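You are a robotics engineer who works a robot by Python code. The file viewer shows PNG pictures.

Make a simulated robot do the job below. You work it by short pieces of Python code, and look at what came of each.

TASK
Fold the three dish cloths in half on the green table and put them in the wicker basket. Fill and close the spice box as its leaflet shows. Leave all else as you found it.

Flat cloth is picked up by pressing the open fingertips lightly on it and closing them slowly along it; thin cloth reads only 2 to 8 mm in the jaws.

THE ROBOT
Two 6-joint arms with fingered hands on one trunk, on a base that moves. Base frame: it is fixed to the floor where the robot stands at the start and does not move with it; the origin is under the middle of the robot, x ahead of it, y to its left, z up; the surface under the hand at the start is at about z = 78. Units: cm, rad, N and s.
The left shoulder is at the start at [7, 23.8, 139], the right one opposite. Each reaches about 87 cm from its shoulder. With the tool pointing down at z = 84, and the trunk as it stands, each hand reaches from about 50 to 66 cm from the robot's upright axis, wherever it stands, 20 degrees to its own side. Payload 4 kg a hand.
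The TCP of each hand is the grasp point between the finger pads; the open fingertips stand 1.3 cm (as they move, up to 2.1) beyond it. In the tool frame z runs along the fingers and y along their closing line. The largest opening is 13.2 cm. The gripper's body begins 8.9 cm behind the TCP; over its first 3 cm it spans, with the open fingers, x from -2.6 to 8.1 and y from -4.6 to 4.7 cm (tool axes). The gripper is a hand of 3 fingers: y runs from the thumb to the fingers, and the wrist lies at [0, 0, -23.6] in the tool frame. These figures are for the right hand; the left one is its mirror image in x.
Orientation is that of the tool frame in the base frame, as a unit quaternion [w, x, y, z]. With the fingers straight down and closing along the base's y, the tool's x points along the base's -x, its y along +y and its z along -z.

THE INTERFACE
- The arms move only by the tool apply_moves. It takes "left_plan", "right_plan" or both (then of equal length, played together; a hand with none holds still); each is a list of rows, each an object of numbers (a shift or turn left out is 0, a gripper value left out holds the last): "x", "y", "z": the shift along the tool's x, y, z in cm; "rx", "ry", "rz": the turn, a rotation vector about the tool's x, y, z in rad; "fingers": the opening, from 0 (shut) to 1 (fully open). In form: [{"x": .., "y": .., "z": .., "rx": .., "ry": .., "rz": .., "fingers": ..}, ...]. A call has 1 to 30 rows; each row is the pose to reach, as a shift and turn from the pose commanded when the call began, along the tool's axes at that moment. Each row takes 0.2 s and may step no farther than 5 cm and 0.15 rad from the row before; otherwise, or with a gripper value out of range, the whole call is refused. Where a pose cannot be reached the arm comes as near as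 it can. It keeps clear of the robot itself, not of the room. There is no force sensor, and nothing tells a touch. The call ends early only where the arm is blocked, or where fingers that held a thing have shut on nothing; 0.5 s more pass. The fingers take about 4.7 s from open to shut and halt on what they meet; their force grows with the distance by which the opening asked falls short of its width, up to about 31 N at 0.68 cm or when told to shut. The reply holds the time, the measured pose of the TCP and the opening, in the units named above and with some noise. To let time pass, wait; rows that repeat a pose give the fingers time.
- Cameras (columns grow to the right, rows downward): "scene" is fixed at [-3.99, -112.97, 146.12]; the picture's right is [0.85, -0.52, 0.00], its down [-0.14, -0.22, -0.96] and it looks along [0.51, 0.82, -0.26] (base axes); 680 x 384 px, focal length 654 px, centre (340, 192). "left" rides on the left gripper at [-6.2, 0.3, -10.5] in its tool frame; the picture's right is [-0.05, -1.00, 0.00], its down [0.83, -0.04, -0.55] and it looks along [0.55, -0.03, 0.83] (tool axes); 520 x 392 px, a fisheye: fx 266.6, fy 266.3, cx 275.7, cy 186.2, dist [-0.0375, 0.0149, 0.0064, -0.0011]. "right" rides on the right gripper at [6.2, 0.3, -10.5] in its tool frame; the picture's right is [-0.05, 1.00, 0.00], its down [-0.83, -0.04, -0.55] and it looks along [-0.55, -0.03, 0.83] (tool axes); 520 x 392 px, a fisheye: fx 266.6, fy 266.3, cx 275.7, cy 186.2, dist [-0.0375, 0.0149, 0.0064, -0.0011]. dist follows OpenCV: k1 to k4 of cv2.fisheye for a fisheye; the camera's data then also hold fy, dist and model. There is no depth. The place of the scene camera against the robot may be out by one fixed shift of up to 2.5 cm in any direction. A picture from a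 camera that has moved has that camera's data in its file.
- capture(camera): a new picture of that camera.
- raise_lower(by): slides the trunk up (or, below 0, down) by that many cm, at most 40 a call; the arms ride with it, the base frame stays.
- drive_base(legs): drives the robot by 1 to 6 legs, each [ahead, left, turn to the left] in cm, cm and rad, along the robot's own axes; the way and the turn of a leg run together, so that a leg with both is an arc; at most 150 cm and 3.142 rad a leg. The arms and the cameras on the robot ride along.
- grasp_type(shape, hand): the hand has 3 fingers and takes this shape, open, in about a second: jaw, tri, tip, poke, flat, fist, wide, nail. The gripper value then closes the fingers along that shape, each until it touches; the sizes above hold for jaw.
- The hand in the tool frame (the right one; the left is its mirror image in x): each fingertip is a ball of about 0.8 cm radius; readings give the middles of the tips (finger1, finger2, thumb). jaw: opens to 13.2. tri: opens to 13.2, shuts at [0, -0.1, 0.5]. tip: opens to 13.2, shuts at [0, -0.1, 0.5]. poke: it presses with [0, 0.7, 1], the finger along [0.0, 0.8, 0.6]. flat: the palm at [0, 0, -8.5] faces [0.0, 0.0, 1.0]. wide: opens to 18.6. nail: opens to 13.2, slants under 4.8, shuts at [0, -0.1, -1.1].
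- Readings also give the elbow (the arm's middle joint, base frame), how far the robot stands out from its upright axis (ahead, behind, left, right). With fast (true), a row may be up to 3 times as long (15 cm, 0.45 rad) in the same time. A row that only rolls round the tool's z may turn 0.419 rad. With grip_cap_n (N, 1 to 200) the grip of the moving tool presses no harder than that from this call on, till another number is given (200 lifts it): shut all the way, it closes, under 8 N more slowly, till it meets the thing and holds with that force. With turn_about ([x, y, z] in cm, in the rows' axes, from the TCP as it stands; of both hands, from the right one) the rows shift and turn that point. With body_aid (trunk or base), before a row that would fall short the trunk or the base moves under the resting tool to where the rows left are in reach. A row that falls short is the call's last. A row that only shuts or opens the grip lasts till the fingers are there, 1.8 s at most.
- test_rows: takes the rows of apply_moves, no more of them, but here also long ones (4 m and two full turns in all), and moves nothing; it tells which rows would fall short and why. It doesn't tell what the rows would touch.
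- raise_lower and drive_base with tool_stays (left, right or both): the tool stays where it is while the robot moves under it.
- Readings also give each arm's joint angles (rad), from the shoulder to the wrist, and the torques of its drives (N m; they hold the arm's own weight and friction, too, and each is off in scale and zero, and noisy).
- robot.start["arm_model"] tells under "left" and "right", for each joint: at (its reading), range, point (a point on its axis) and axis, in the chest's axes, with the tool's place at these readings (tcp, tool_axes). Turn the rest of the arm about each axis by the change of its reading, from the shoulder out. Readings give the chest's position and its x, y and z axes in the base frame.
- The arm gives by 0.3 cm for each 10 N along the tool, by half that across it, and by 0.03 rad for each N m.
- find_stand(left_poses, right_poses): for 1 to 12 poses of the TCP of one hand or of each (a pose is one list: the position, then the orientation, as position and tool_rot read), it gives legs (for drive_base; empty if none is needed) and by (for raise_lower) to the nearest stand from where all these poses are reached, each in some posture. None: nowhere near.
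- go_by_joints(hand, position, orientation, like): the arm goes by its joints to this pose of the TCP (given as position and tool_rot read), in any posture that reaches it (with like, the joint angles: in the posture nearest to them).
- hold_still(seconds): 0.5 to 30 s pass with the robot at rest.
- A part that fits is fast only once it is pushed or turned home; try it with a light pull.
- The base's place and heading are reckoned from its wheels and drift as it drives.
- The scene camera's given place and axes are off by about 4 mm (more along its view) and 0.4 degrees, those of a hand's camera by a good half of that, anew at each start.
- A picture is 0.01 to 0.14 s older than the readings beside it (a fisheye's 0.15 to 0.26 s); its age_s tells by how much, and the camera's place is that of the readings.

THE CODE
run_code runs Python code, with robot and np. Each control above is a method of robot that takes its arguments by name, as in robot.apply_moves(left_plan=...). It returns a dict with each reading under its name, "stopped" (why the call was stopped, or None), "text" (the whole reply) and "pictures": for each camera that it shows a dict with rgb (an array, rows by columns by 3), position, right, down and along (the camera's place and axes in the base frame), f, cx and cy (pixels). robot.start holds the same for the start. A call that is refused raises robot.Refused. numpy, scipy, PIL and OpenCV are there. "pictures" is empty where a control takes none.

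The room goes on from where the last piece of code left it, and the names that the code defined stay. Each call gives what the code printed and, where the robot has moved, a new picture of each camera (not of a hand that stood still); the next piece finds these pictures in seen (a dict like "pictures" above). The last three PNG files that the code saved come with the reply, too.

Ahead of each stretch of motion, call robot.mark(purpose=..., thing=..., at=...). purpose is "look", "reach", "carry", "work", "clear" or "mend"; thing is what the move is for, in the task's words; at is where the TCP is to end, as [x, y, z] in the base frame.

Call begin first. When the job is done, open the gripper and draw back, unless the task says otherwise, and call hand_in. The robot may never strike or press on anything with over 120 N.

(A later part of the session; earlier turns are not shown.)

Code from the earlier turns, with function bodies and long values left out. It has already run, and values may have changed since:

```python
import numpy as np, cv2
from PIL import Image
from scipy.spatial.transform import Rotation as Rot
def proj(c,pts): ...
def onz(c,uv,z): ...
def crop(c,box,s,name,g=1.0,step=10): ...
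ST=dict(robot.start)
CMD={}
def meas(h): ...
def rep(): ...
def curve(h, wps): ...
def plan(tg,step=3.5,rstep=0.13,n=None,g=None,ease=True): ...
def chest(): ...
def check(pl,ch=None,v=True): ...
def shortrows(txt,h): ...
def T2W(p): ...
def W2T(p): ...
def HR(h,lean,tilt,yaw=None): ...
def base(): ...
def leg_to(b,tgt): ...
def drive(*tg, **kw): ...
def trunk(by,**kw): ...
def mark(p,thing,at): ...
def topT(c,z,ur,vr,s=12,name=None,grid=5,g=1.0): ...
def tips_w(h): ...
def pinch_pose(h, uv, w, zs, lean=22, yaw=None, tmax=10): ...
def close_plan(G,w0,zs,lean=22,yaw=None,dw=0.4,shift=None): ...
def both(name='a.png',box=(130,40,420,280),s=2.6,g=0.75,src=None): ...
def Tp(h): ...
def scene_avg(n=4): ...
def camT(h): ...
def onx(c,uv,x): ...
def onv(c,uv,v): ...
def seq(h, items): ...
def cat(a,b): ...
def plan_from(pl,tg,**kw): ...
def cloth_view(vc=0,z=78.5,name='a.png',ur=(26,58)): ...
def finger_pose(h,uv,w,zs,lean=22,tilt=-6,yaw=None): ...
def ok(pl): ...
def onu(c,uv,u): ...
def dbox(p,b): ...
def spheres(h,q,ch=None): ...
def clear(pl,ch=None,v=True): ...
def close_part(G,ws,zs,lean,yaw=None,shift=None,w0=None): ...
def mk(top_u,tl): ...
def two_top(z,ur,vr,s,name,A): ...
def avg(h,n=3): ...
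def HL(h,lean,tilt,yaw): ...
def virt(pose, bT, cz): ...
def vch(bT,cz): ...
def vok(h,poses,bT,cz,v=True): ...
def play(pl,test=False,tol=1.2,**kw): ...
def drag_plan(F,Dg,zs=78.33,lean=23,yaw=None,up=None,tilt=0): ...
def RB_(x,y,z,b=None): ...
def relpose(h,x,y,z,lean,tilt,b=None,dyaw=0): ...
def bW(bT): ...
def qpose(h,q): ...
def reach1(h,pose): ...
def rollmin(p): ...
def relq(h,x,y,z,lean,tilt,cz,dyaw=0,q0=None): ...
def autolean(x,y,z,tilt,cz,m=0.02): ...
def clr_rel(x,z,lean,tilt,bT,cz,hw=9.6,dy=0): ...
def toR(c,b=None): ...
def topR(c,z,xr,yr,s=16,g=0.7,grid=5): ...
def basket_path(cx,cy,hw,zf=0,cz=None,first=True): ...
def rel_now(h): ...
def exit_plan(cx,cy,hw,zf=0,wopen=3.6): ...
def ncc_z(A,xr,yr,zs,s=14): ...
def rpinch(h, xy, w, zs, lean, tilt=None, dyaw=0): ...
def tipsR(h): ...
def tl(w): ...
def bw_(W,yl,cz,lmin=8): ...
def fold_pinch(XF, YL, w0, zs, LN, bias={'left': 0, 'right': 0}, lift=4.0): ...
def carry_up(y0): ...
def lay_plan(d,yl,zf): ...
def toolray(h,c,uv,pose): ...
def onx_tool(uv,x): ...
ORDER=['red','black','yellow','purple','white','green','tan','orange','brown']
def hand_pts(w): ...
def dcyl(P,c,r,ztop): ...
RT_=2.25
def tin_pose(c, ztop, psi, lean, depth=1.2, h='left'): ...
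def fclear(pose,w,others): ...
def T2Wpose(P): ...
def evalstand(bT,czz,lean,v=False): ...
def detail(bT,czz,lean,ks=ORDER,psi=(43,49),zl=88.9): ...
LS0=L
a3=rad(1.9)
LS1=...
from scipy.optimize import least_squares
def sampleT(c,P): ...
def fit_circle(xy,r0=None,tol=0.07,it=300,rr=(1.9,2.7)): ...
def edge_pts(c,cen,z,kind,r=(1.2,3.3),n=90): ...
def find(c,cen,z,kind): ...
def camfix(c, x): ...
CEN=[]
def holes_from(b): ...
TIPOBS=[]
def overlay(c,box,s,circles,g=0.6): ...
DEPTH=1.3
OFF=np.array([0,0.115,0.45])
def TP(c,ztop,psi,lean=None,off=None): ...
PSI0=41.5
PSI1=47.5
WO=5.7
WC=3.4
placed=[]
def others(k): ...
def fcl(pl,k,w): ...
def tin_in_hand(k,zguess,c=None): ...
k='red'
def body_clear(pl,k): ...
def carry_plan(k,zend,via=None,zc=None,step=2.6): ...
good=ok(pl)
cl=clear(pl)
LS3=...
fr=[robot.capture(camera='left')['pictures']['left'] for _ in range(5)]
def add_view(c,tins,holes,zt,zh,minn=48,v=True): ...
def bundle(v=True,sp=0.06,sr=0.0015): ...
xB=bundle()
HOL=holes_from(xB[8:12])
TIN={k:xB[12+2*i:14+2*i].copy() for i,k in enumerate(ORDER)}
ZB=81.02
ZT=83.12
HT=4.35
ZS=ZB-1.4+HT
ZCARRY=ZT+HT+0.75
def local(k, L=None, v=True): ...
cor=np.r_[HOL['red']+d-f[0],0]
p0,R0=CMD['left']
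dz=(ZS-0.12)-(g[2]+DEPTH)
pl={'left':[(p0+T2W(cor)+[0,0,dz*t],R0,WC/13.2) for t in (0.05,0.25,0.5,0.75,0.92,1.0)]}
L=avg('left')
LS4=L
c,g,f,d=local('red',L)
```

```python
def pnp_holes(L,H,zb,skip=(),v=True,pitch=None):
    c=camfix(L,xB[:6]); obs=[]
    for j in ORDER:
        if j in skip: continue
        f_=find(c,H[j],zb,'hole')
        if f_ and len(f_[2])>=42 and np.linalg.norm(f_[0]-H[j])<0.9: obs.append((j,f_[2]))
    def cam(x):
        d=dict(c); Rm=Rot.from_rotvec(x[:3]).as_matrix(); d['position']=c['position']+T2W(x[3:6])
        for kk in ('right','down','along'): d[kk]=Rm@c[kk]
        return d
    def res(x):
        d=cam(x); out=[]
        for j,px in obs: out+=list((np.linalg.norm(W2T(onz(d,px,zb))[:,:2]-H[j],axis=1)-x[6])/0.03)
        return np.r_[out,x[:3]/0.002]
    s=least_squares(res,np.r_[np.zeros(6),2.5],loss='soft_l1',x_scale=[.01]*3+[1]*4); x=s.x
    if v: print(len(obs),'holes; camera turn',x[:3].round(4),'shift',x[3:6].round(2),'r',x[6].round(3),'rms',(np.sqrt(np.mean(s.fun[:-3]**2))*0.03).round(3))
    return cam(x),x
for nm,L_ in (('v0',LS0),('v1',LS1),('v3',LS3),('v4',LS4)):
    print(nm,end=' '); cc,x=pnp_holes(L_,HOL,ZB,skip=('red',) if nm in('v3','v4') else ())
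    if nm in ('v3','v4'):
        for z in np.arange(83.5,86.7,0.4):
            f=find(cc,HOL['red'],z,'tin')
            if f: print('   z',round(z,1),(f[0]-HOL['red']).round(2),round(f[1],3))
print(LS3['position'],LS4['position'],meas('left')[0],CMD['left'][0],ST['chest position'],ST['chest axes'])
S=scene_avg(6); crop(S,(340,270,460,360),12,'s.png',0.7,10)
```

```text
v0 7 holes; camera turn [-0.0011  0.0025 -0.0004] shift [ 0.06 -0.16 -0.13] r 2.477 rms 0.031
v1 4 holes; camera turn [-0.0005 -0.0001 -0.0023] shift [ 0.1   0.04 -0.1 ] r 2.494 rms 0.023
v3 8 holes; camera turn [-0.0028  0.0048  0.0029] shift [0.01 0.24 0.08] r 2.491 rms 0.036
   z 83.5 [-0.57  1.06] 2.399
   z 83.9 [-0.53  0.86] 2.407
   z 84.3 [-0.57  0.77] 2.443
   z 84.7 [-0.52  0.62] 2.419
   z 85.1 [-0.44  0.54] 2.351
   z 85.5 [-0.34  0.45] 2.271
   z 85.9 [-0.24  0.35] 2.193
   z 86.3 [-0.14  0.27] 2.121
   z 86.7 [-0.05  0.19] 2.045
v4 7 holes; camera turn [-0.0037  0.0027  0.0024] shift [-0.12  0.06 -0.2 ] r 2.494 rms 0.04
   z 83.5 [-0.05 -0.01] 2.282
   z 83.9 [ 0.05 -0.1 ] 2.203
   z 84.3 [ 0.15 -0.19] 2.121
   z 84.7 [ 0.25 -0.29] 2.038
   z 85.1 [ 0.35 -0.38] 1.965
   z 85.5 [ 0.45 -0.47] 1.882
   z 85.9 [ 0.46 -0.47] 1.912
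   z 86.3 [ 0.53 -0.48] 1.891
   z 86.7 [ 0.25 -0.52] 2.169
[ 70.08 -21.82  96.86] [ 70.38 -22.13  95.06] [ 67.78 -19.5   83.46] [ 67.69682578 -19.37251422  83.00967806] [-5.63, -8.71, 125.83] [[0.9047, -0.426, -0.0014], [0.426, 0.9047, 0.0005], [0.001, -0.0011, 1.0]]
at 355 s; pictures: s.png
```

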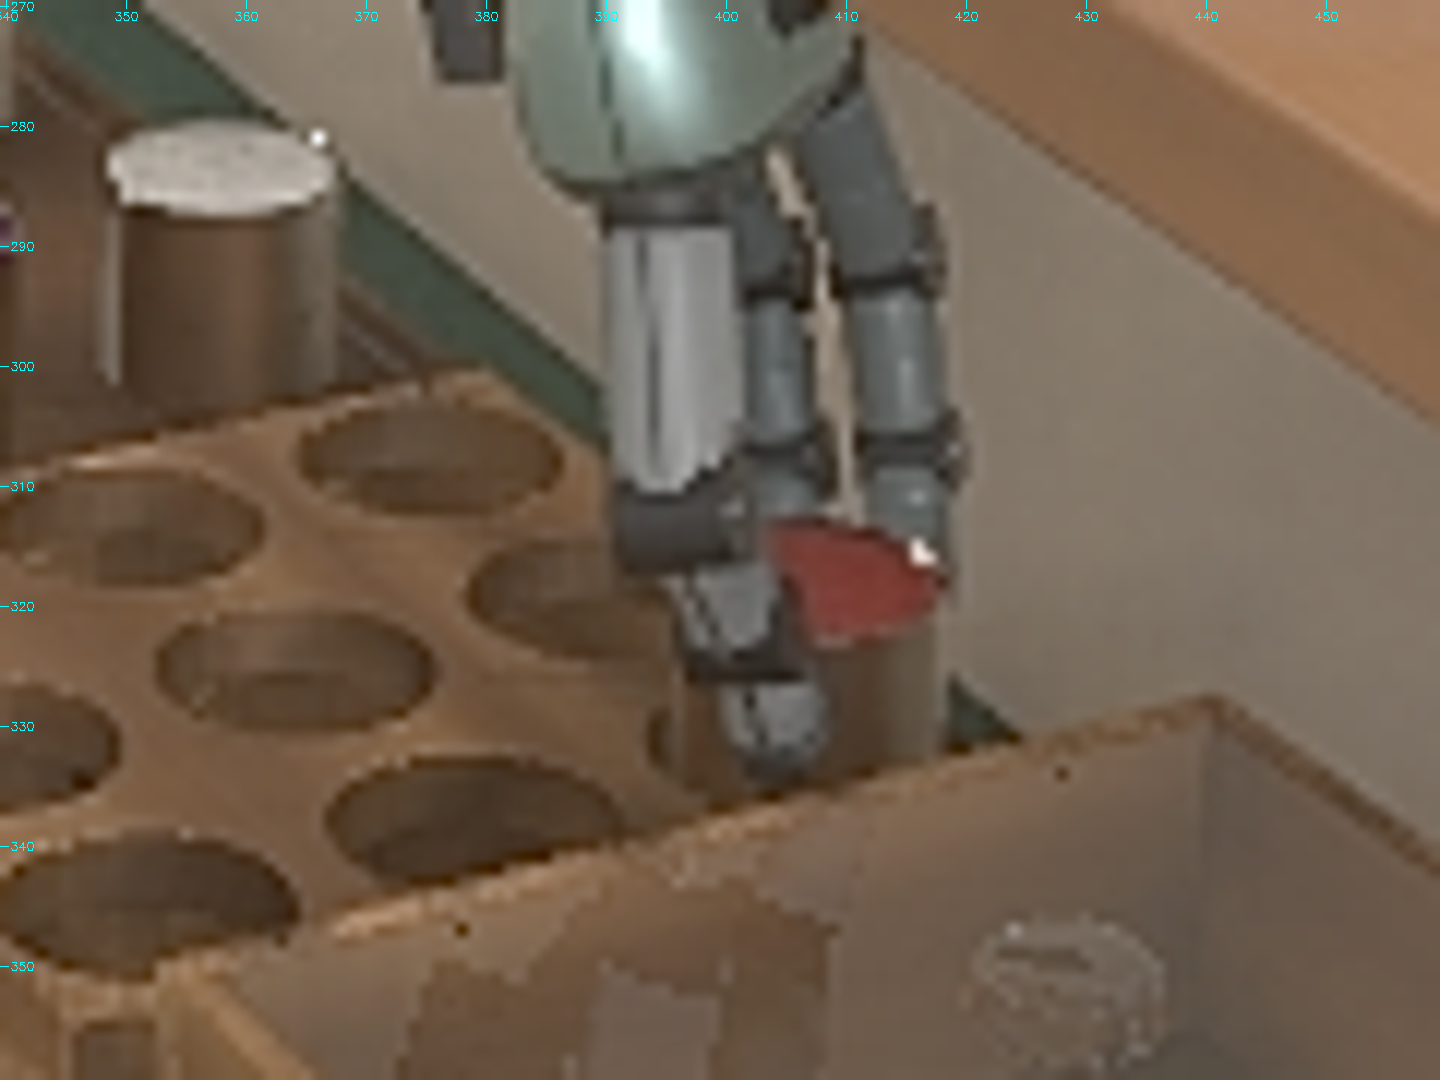

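```python
HT=4.45; ZS=84.28; ZCARRY=ZT+HT+0.7
HOL={j:HOL[j]+[0.03,-0.06] for j in HOL}
def release_rows(k,dz0=0.15):
    p0,R0=CMD['left']
    return [(p0+[0,0,dz0],R0,4.5/13.2),(p0+[0,0,dz0+0.05],R0,5.0/13.2),(p0+[0,0,dz0+0.5],R0,5.0/13.2)]
def go_pick(kprev,k,dz0=0.15,psi=None):
    psi=PSI0 if psi is None else psi
    pl={'left':release_rows(kprev,dz0)}
    a,b=HOL[kprev],TIN[k]; d=(b-a)/np.linalg.norm(b-a)
    W=[TP(a,ZS+1.9,PSI1),TP(a+d*1.5,ZS+3.3,PSI1),TP((a+b)/2,ZS+3.5,(psi+PSI1)/2),TP(b-d*1.5,ZT+3.4,psi),TP(b,ZT+1.9,psi),TP(b,ZT,psi)]
    pl=plan_from(pl,{'left':W},step=2.8,g=WO/13.2)
    for i in (3,4): pl['left'][i]=(pl['left'][i][0],pl['left'][i][1],5.0/13.2)
    return pl
def do_pick(kprev,k,dz0=0.15,psi=None):
    if kprev not in placed: placed.append(kprev)
    pl=go_pick(kprev,k,dz0,psi)
    good=ok(pl); cl=clear(pl,v=False)
    f1=fcl({'left':pl['left'][6:]},k,WO); print(len(pl['left']),'rows; shelf',cl,'fingers',f1)
    if not(good and cl>1.2 and f1>0.05): return None
    mark('clear',kprev+' spice tin',pl['left'][5][0]); mark('reach',k+' spice tin',pl['left'][-1][0])
    pl['left'].append((*pl['left'][-1][:2],WO/13.2)); pl['left'].append((*pl['left'][-1][:2],WC/13.2))
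    r=play(pl,grip_cap_n=12)
    print('grip',ST['left_grip_width'],np.round(ST['left_fingertips'],2).tolist(),(meas('left')[0]-CMD['left'][0]).round(2))
    c,g,f=tin_in_hand(k,ZT); print('expected',g.round(2),'seen',f[0].round(2),round(f[1],3),len(f[2]))
    return c
c=do_pick('red','black',0.35)
S=scene_avg(6); crop(S,(260,250,450,365),8,'s.png',0.7,10)
```

```text
18 rows; shelf 3.0 fingers 0.28
grip 3.96 [[-1.28, 2.77, 0.52], [1.18, 2.78, 0.47], [0.05, -2.86, 0.39]] [-0.03 -0.05 -0.03]
expected [55.58 11.11 81.79] seen [55.65 11.09] 2.176 77
at 361 s; pictures: scene, left, s.png
```

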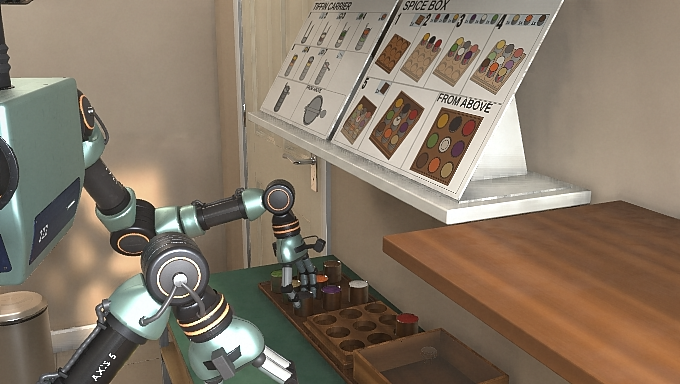

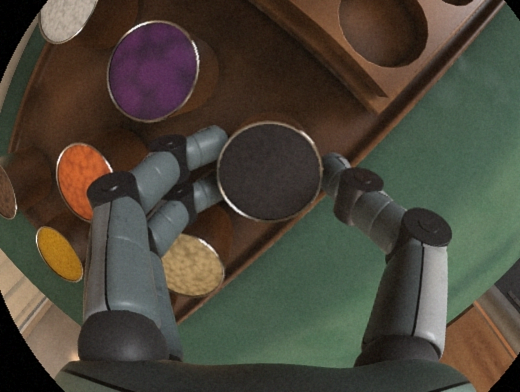

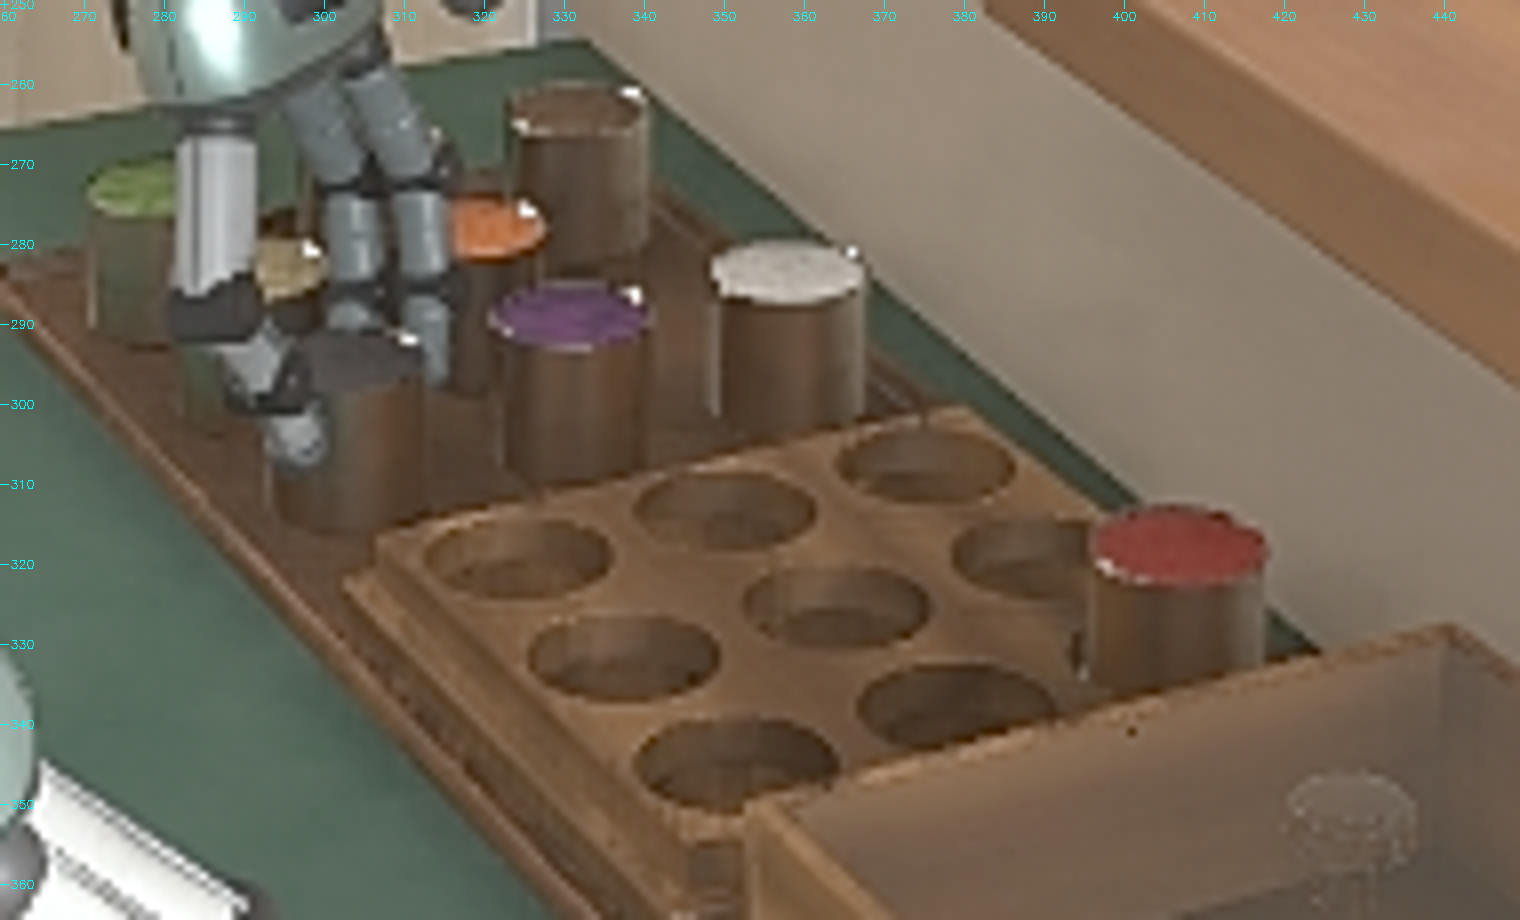

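```python
def relcheck(k,L=None,v=True):
    # tin against its hole from one picture, the camera solved against the free holes and the set tins
    L=L or avg('left'); c=camfix(L,xB[:6]); p,R_=CMD['left']; g=W2T(meas('left')[0]+meas('left')[1]@OFF); obs=[]
    for j in ORDER:
        if j==k or j in placed: continue
        f_=find(c,HOL[j],ZB,'hole')
        if f_ and len(f_[2])>=40 and np.linalg.norm(f_[0]-HOL[j])<0.8 and 2.38<f_[1]<2.6: obs.append((j,f_[2]))
    def cam(x):
        d=dict(c); Rm=Rot.from_rotvec(x[:3]).as_matrix(); d['position']=c['position']+T2W(x[3:6])
        for kk in ('right','down','along'): d[kk]=Rm@c[kk]
        return d
    def res(x):
        d=cam(x); out=[]
        for j,px in obs: out+=list((np.linalg.norm(W2T(onz(d,px,ZB))[:,:2]-HOL[j],axis=1)-2.492)/0.08)
        return np.r_[out,x[:3]/0.003,x[3:6]/np.array([.2,.2,.12])]
    x=least_squares(res,np.zeros(6),loss='soft_l1',x_scale=[.01]*3+[1]*3).x; cc=cam(x)
    zt=g[2]+DEPTH+x[5]; f=find(cc,g[:2],zt,'tin')
    e=HOL[k]-f[0]
    if v: print(len(obs),'holes, cam shift',x[3:].round(2),'tin top',round(zt,2),'r',round(f[1],3),'tin->hole',e.round(2))
    return e,zt,cc
def do_place(k,zc=None,via=None):
    pl=carry_plan(k,None,via,zc)
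    good=ok(pl); cl=clear(pl,v=False); bc=body_clear(pl,k); fc=fcl(pl,k,4.2); print(len(pl['left']),'rows; shelf',cl,'body',bc,'fingers',fc)
    if not(good and cl>1.2 and bc>0.4 and fc>0.15): return None
    mark('carry',k+' spice tin',TP(HOL[k],ZS,PSI1)[0])
    r=play(pl)
    if r.get('early'): return None
    e,zt,cc=relcheck(k)
    if np.linalg.norm(e)>0.7: print('too far off'); return None
    return insert(k,e)
def insert(k,e):
    p0,R0=CMD['left']; dz=(ZS-0.12)-(W2T(p0+R0@OFF)[2]+DEPTH)
    pl={'left':[(p0+T2W([*e,0])+[0,0,dz*t],R0,WC/13.2) for t in (0.08,0.3,0.58,0.84,1.0)]}
    r=play(pl)
    print('set:',ST['left_grip_width'],'err',(meas('left')[0]-CMD['left'][0]).round(2))
    e,zt,cc=relcheck(k)
    Image.fromarray(overlay(cc,(100,20,460,380),3,[(HOL[j],ZB,2.5,(0,255,0)) for j in ORDER],0.6)).save('tmp.png')
    return zt,(meas('left')[0]-CMD['left'][0])[2]
res=do_place('black',zc=ZB+HT+1.5)
```

```text
12 rows; shelf 3.8 body 0.97 fingers 1.07
7 holes, cam shift [-0.12 -0.07 -0.13] tin top 85.94 r 2.179 tin->hole [0.08 0.15]
set: 3.98 err [ 0.02 -0.11  0.11]
6 holes, cam shift [-0.    0.02 -0.21] tin top 84.07 r 2.183 tin->hole [-0.11 -0.06]
at 365 s; pictures: scene, left, tmp.png
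```

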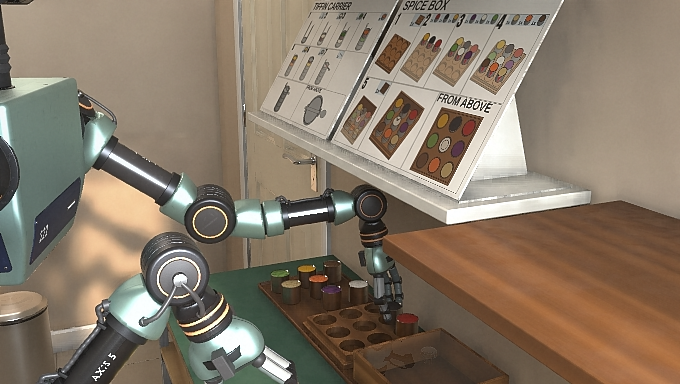

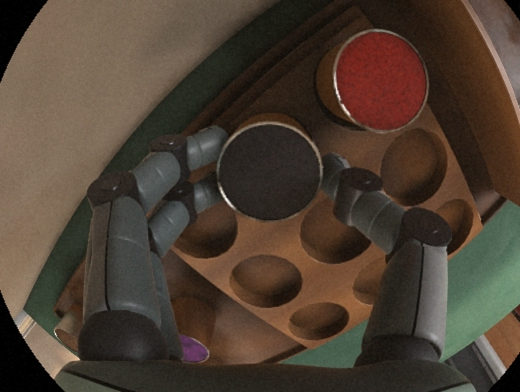

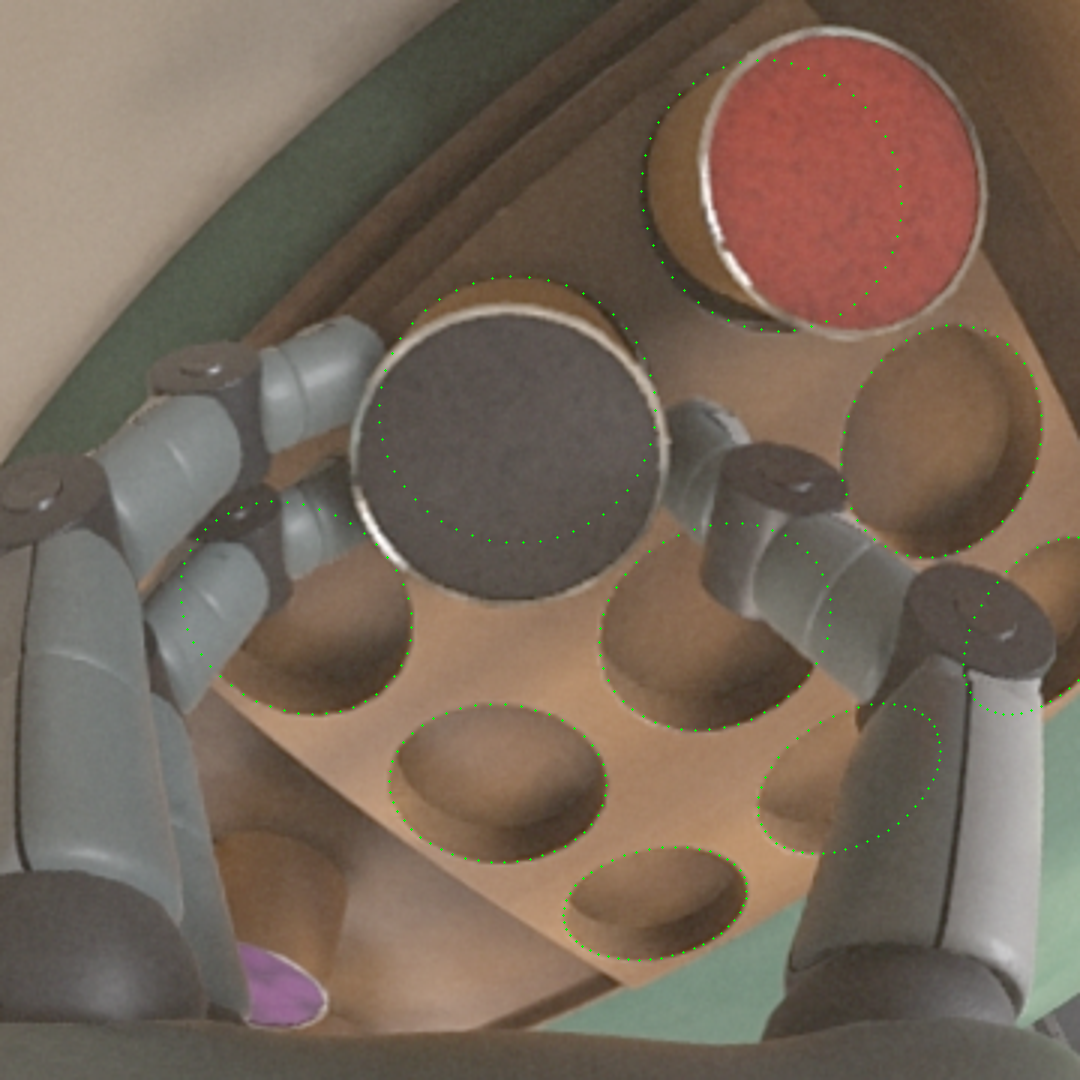

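```python
def gripok(c,k):
    return c is not None and 3.7<ST['left_grip_width']<4.4
c=do_pick('black','yellow',0.1)
if gripok(c,'yellow'): res=do_place('yellow')
```

```text
20 rows; shelf 2.9 fingers 0.66
grip 3.91 [[-1.28, 2.77, 0.52], [1.21, 2.77, 0.56], [0.05, -2.86, 0.39]] [-0.04 -0.05  0.  ]
expected [62.16 25.28 81.82] seen [62.22 25.29] 2.156 88
14 rows; shelf 2.4 body 0.7 fingers 1.15
5 holes, cam shift [-0.05  0.13  0.06] tin top 86.19 r 2.156 tin->hole [ 0.05 -0.06]
set: 3.91 err [-0.02 -0.07  0.08]
6 holes, cam shift [ 0.03 -0.06 -0.16] tin top 84.08 r 2.159 tin->hole [-0.1   0.18]
at 377 s; pictures: scene, left, tmp.png
```

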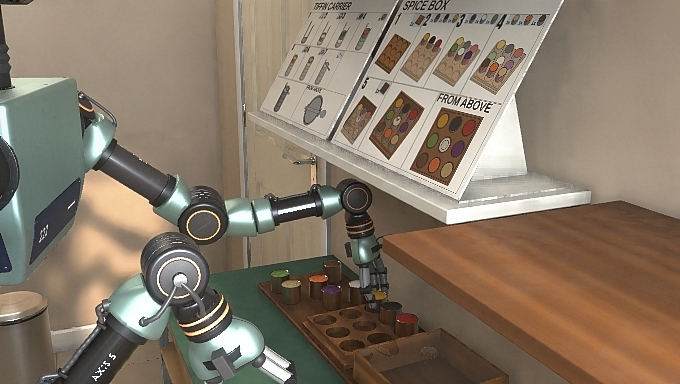

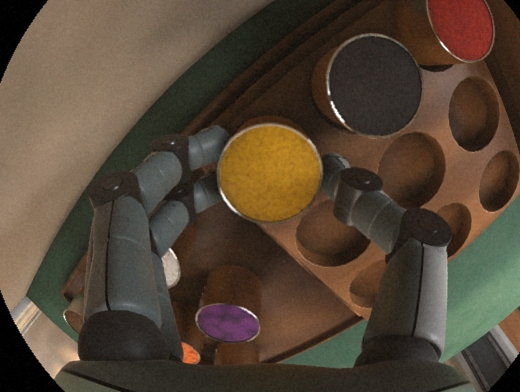

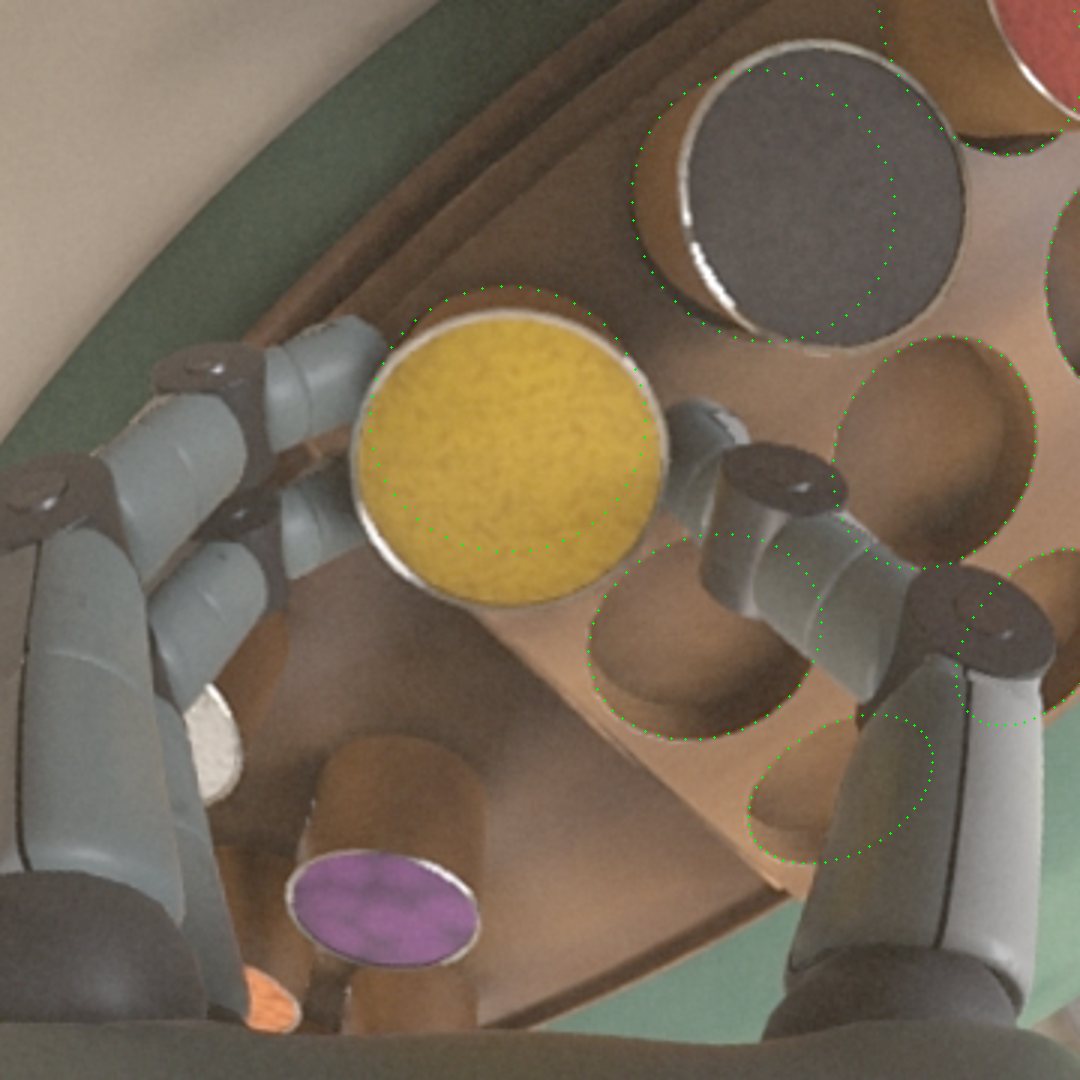

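```python
_insert=insert
def insert(k,e): return _insert(k,e+np.array([-0.07,0.07]))
c=do_pick('yellow','purple',0.1)
if gripok(c,'purple'): res=do_place('purple',zc=ZB+HT+1.8)
```

```text
11 rows; shelf 3.0 fingers 0.28
grip 3.93 [[-1.28, 2.77, 0.52], [1.21, 2.77, 0.56], [0.05, -2.86, 0.39]] [ 0.03 -0.11 -0.05]
expected [62.75 11.35 81.77] seen [62.86 11.35] 2.157 74
13 rows; shelf 3.5 body 1.71 fingers 0.74
4 holes, cam shift [-0.04 -0.06 -0.2 ] tin top 85.95 r 2.201 tin->hole [0.04 0.18]
set: 3.93 err [ 0.02 -0.17  0.06]
5 holes, cam shift [-0.16 -0.07  0.03] tin top 84.26 r 2.193 tin->hole [ 0.08 -0.04]
at 387 s; pictures: scene, left, tmp.png
```

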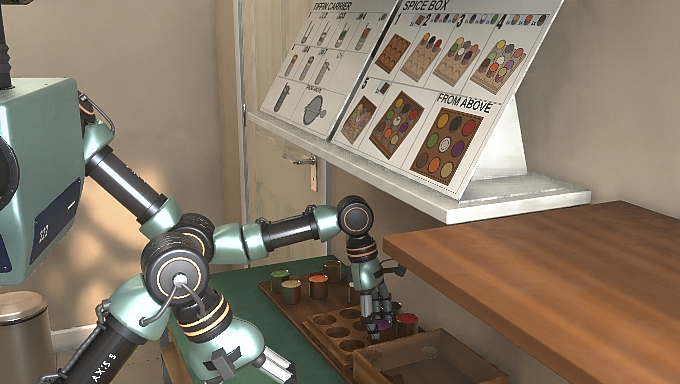

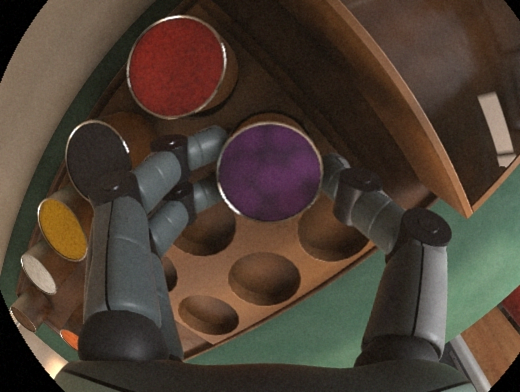

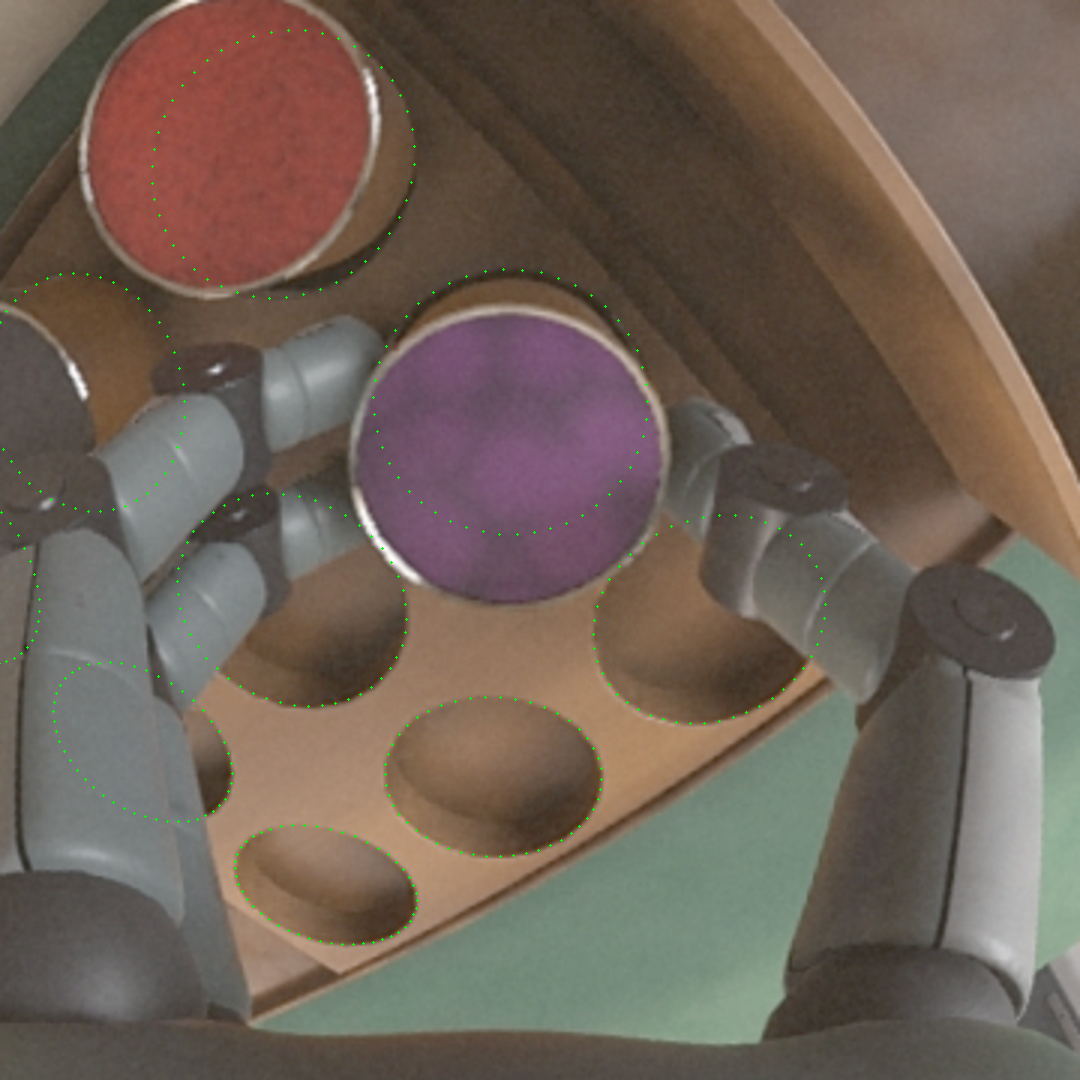

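```python
c=do_pick('purple','white',0.1)
if gripok(c,'white'): res=do_place('white',zc=ZB+HT+2.0,via=[(63.7,4.8)])
```

```text
16 rows; shelf 3.0 fingers 1.08
grip 3.93 [[-1.13, 2.7, 0.51], [1.21, 2.77, 0.56], [0.05, -2.86, 0.39]] [ 0.04 -0.08  0.03]
expected [69.74 11.5  81.85] seen [69.73 11.55] 2.157 78
12 rows; shelf 3.2 body 1.26 fingers 0.74
4 holes, cam shift [-0.08 -0.16 -0.14] tin top 85.94 r 2.146 tin->hole [0.11 0.12]
set: 3.89 err [ 0.05 -0.09  0.18]
4 holes, cam shift [-0.1   0.04  0.01] tin top 84.35 r 2.146 tin->hole [ 0.02 -0.14]
at 397 s; pictures: scene, left, tmp.png
```

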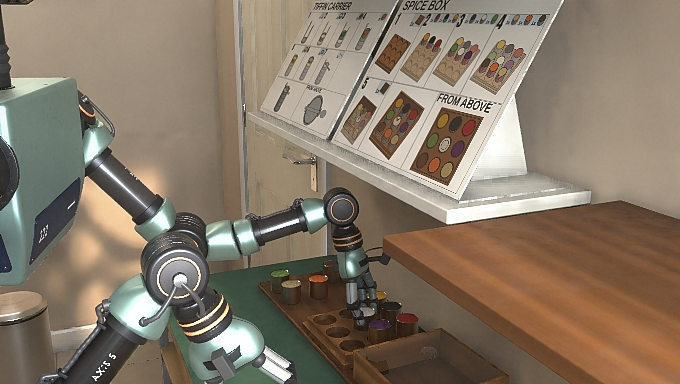

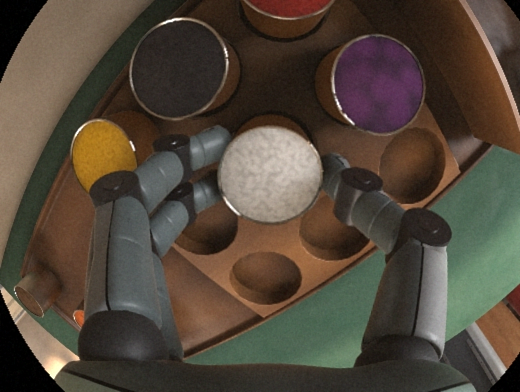

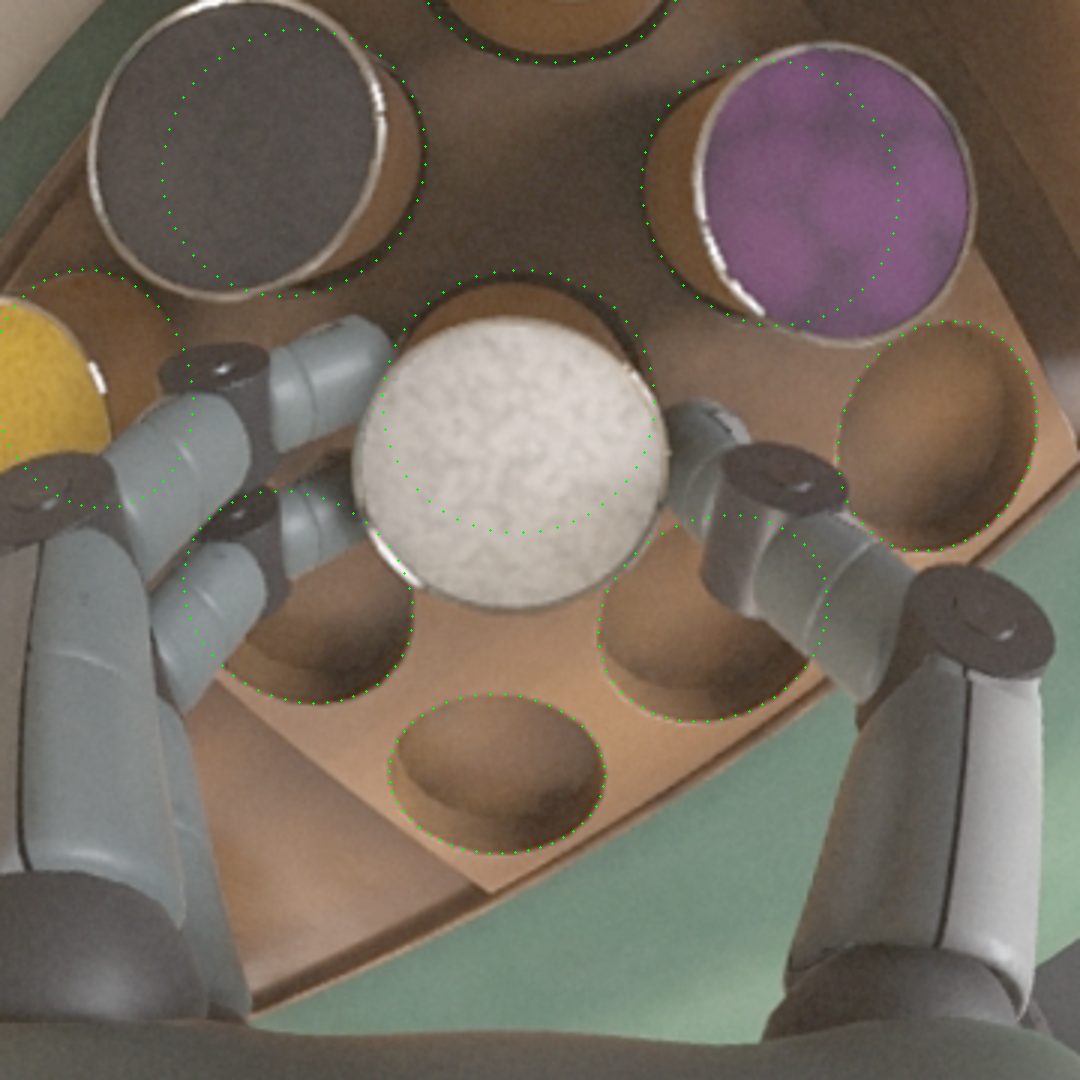

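```python
def insert(k,e): return _insert(k,0.8*e+np.array([-0.03,0.03]))
c=do_pick('white','green',0.15)
if gripok(c,'green'): res=do_place('green')
```

```text
20 rows; shelf 3.0 fingers 1.78
grip 3.98 [[-1.13, 2.7, 0.51], [1.21, 2.77, 0.56], [0.05, -2.86, 0.39]] [-0.03 -0.09 -0.01]
expected [55.24 25.07 81.81] seen [55.26 25.12] 2.147 78
15 rows; shelf 2.5 body 0.68 fingers 0.74
2 holes, cam shift [-0.09 -0.16 -0.09] tin top 85.96 r 2.134 tin->hole [0.03 0.1 ]
set: 3.98 err [ 0.02 -0.04  0.13]
3 holes, cam shift [-0.02  0.01 -0.1 ] tin top 84.19 r 2.139 tin->hole [-0.02 -0.13]
at 410 s; pictures: scene, left, tmp.png
```

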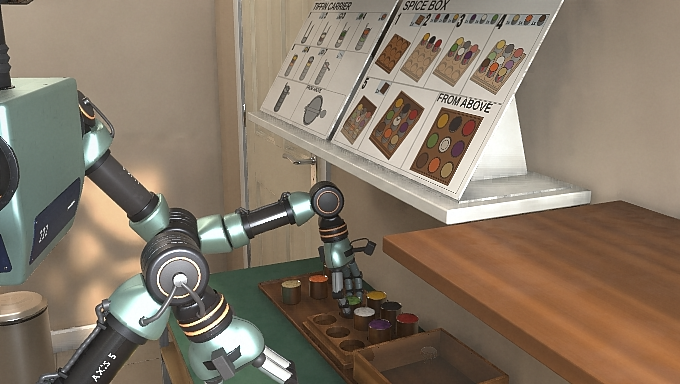

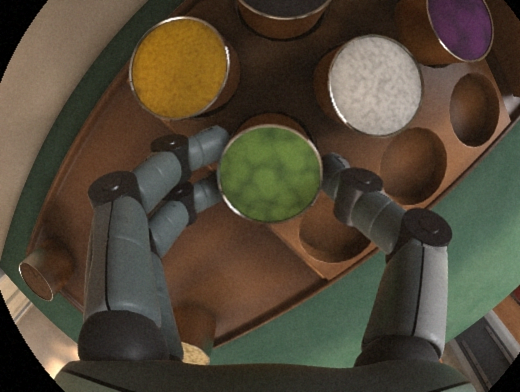

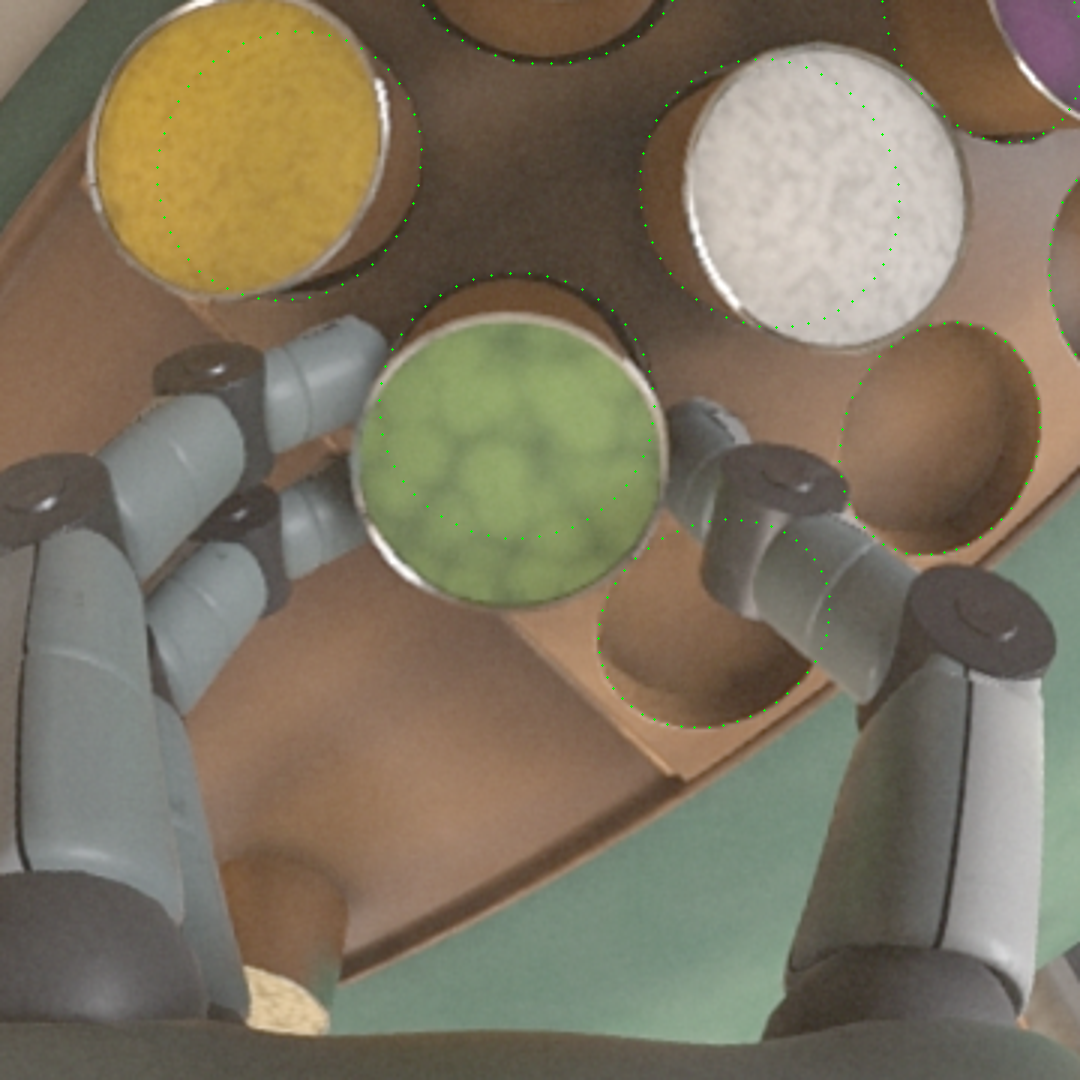

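```python
c3=camfix(LS3,xB[:6]); c4=camfix(LS4,xB[:6]); c0=camfix(LS0,xB[:6])
for z in (84.5,85,85.5): print(z,W2T(onz(c3,(473,253),z)).round(2),W2T(onz(c4,(484,275),z)).round(2),W2T(onz(c3,(323,12),z)).round(2),W2T(onz(c0,(101.5,26.5),z)).round(2))
P,R=hand_pts(5.0); p,R_=TP(HOL['tan'],ZS,PSI1); Pw=W2T(p+P@R_.T)
lidbox=([53.0,-37,78],[75,-16.0,85.2]); print('thumb to lid',(dbox(Pw,lidbox)-R).min().round(2))
```

```text
84.5 [ 54.71 -17.76  84.5 ] [ 54.37 -17.66  84.5 ] [ 73.76 -17.06  84.5 ] [ 73.27 -16.54  84.5 ]
85 [ 55.42 -17.55  85.  ] [ 55.22 -17.44  85.  ] [ 73.7  -16.88  85.  ] [ 72.32 -16.14  85.  ]
85.5 [ 56.12 -17.35  85.5 ] [ 56.08 -17.22  85.5 ] [ 73.64 -16.71  85.5 ] [ 71.37 -15.75  85.5 ]
thumb to lid 1.28
at 410 s; pictures: none, as the robot has not moved
```

```python
def insert(k,e): return _insert(k,0.6*e)
c=do_pick('green','tan',0.12)
if gripok(c,'tan'): res=do_place('tan',zc=ZB+HT+1.8)
```

```text
14 rows; shelf 3.0 fingers 0.67
grip 3.96 [[-1.14, 2.84, 0.55], [1.11, 2.8, 0.47], [0.05, -2.86, 0.39]] [ 0.02  0.01 -0.01]
expected [55.4  18.08 81.81] seen [55.47 18.05] 2.185 76
16 rows; shelf 3.7 body 1.71 fingers 0.74
2 holes, cam shift [-0.03 -0.11 -0.02] tin top 86.05 r 2.184 tin->hole [-0.01  0.23]
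set: 3.93 err [ 0.02 -0.06  0.14]
2 holes, cam shift [-0.12  0.01  0.05] tin top 84.35 r 2.179 tin->hole [ 0.01 -0.07]
at 421 s; pictures: scene, left, tmp.png
```

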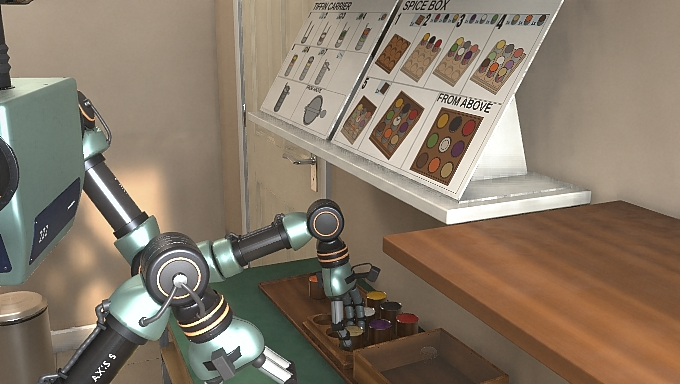

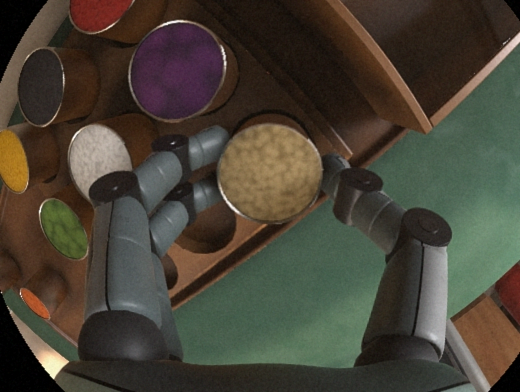

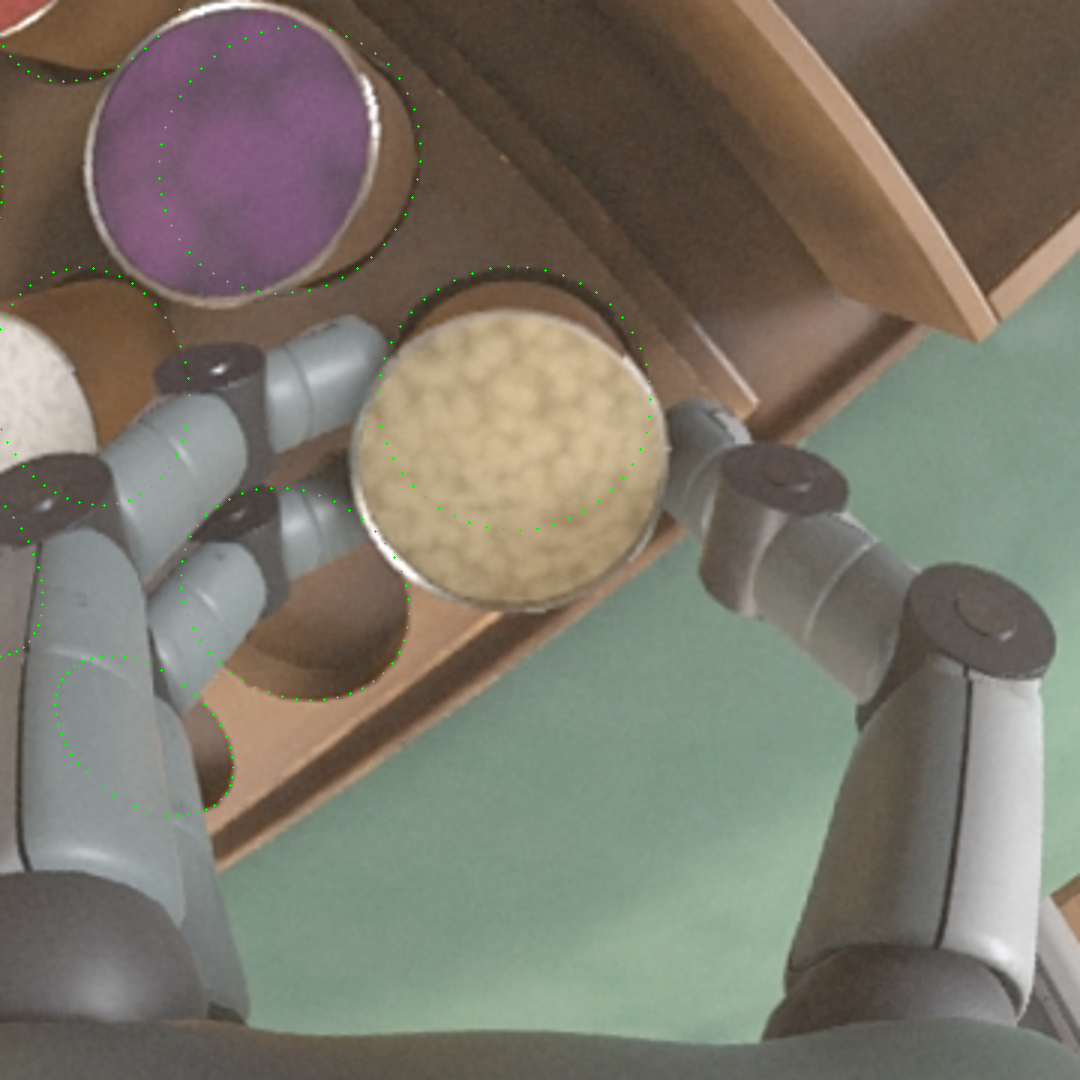

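```python
c=do_pick('tan','orange',0.12)
if gripok(c,'orange'): res=do_place('orange',zc=ZB+HT+1.9,via=[(57.3,4.5)])
```

```text
19 rows; shelf 3.0 fingers 1.08
grip 3.91 [[-1.2, 2.7, 0.45], [1.11, 2.8, 0.47], [0.05, -2.86, 0.39]] [ 0.01 -0.    0.02]
expected [62.45 18.31 81.84] seen [62.48 18.35] 2.144 85
14 rows; shelf 3.4 body 1.36 fingers 0.74
1 holes, cam shift [ 0.11 -0.4   0.15] tin top 86.24 r 2.143 tin->hole [-0.09  0.35]
set: 3.91 err [ 0.03 -0.08  0.1 ]
1 holes, cam shift [-0.11  0.01  0.05] tin top 84.31 r 2.139 tin->hole [ 0.13 -0.21]
at 432 s; pictures: scene, left, tmp.png
```

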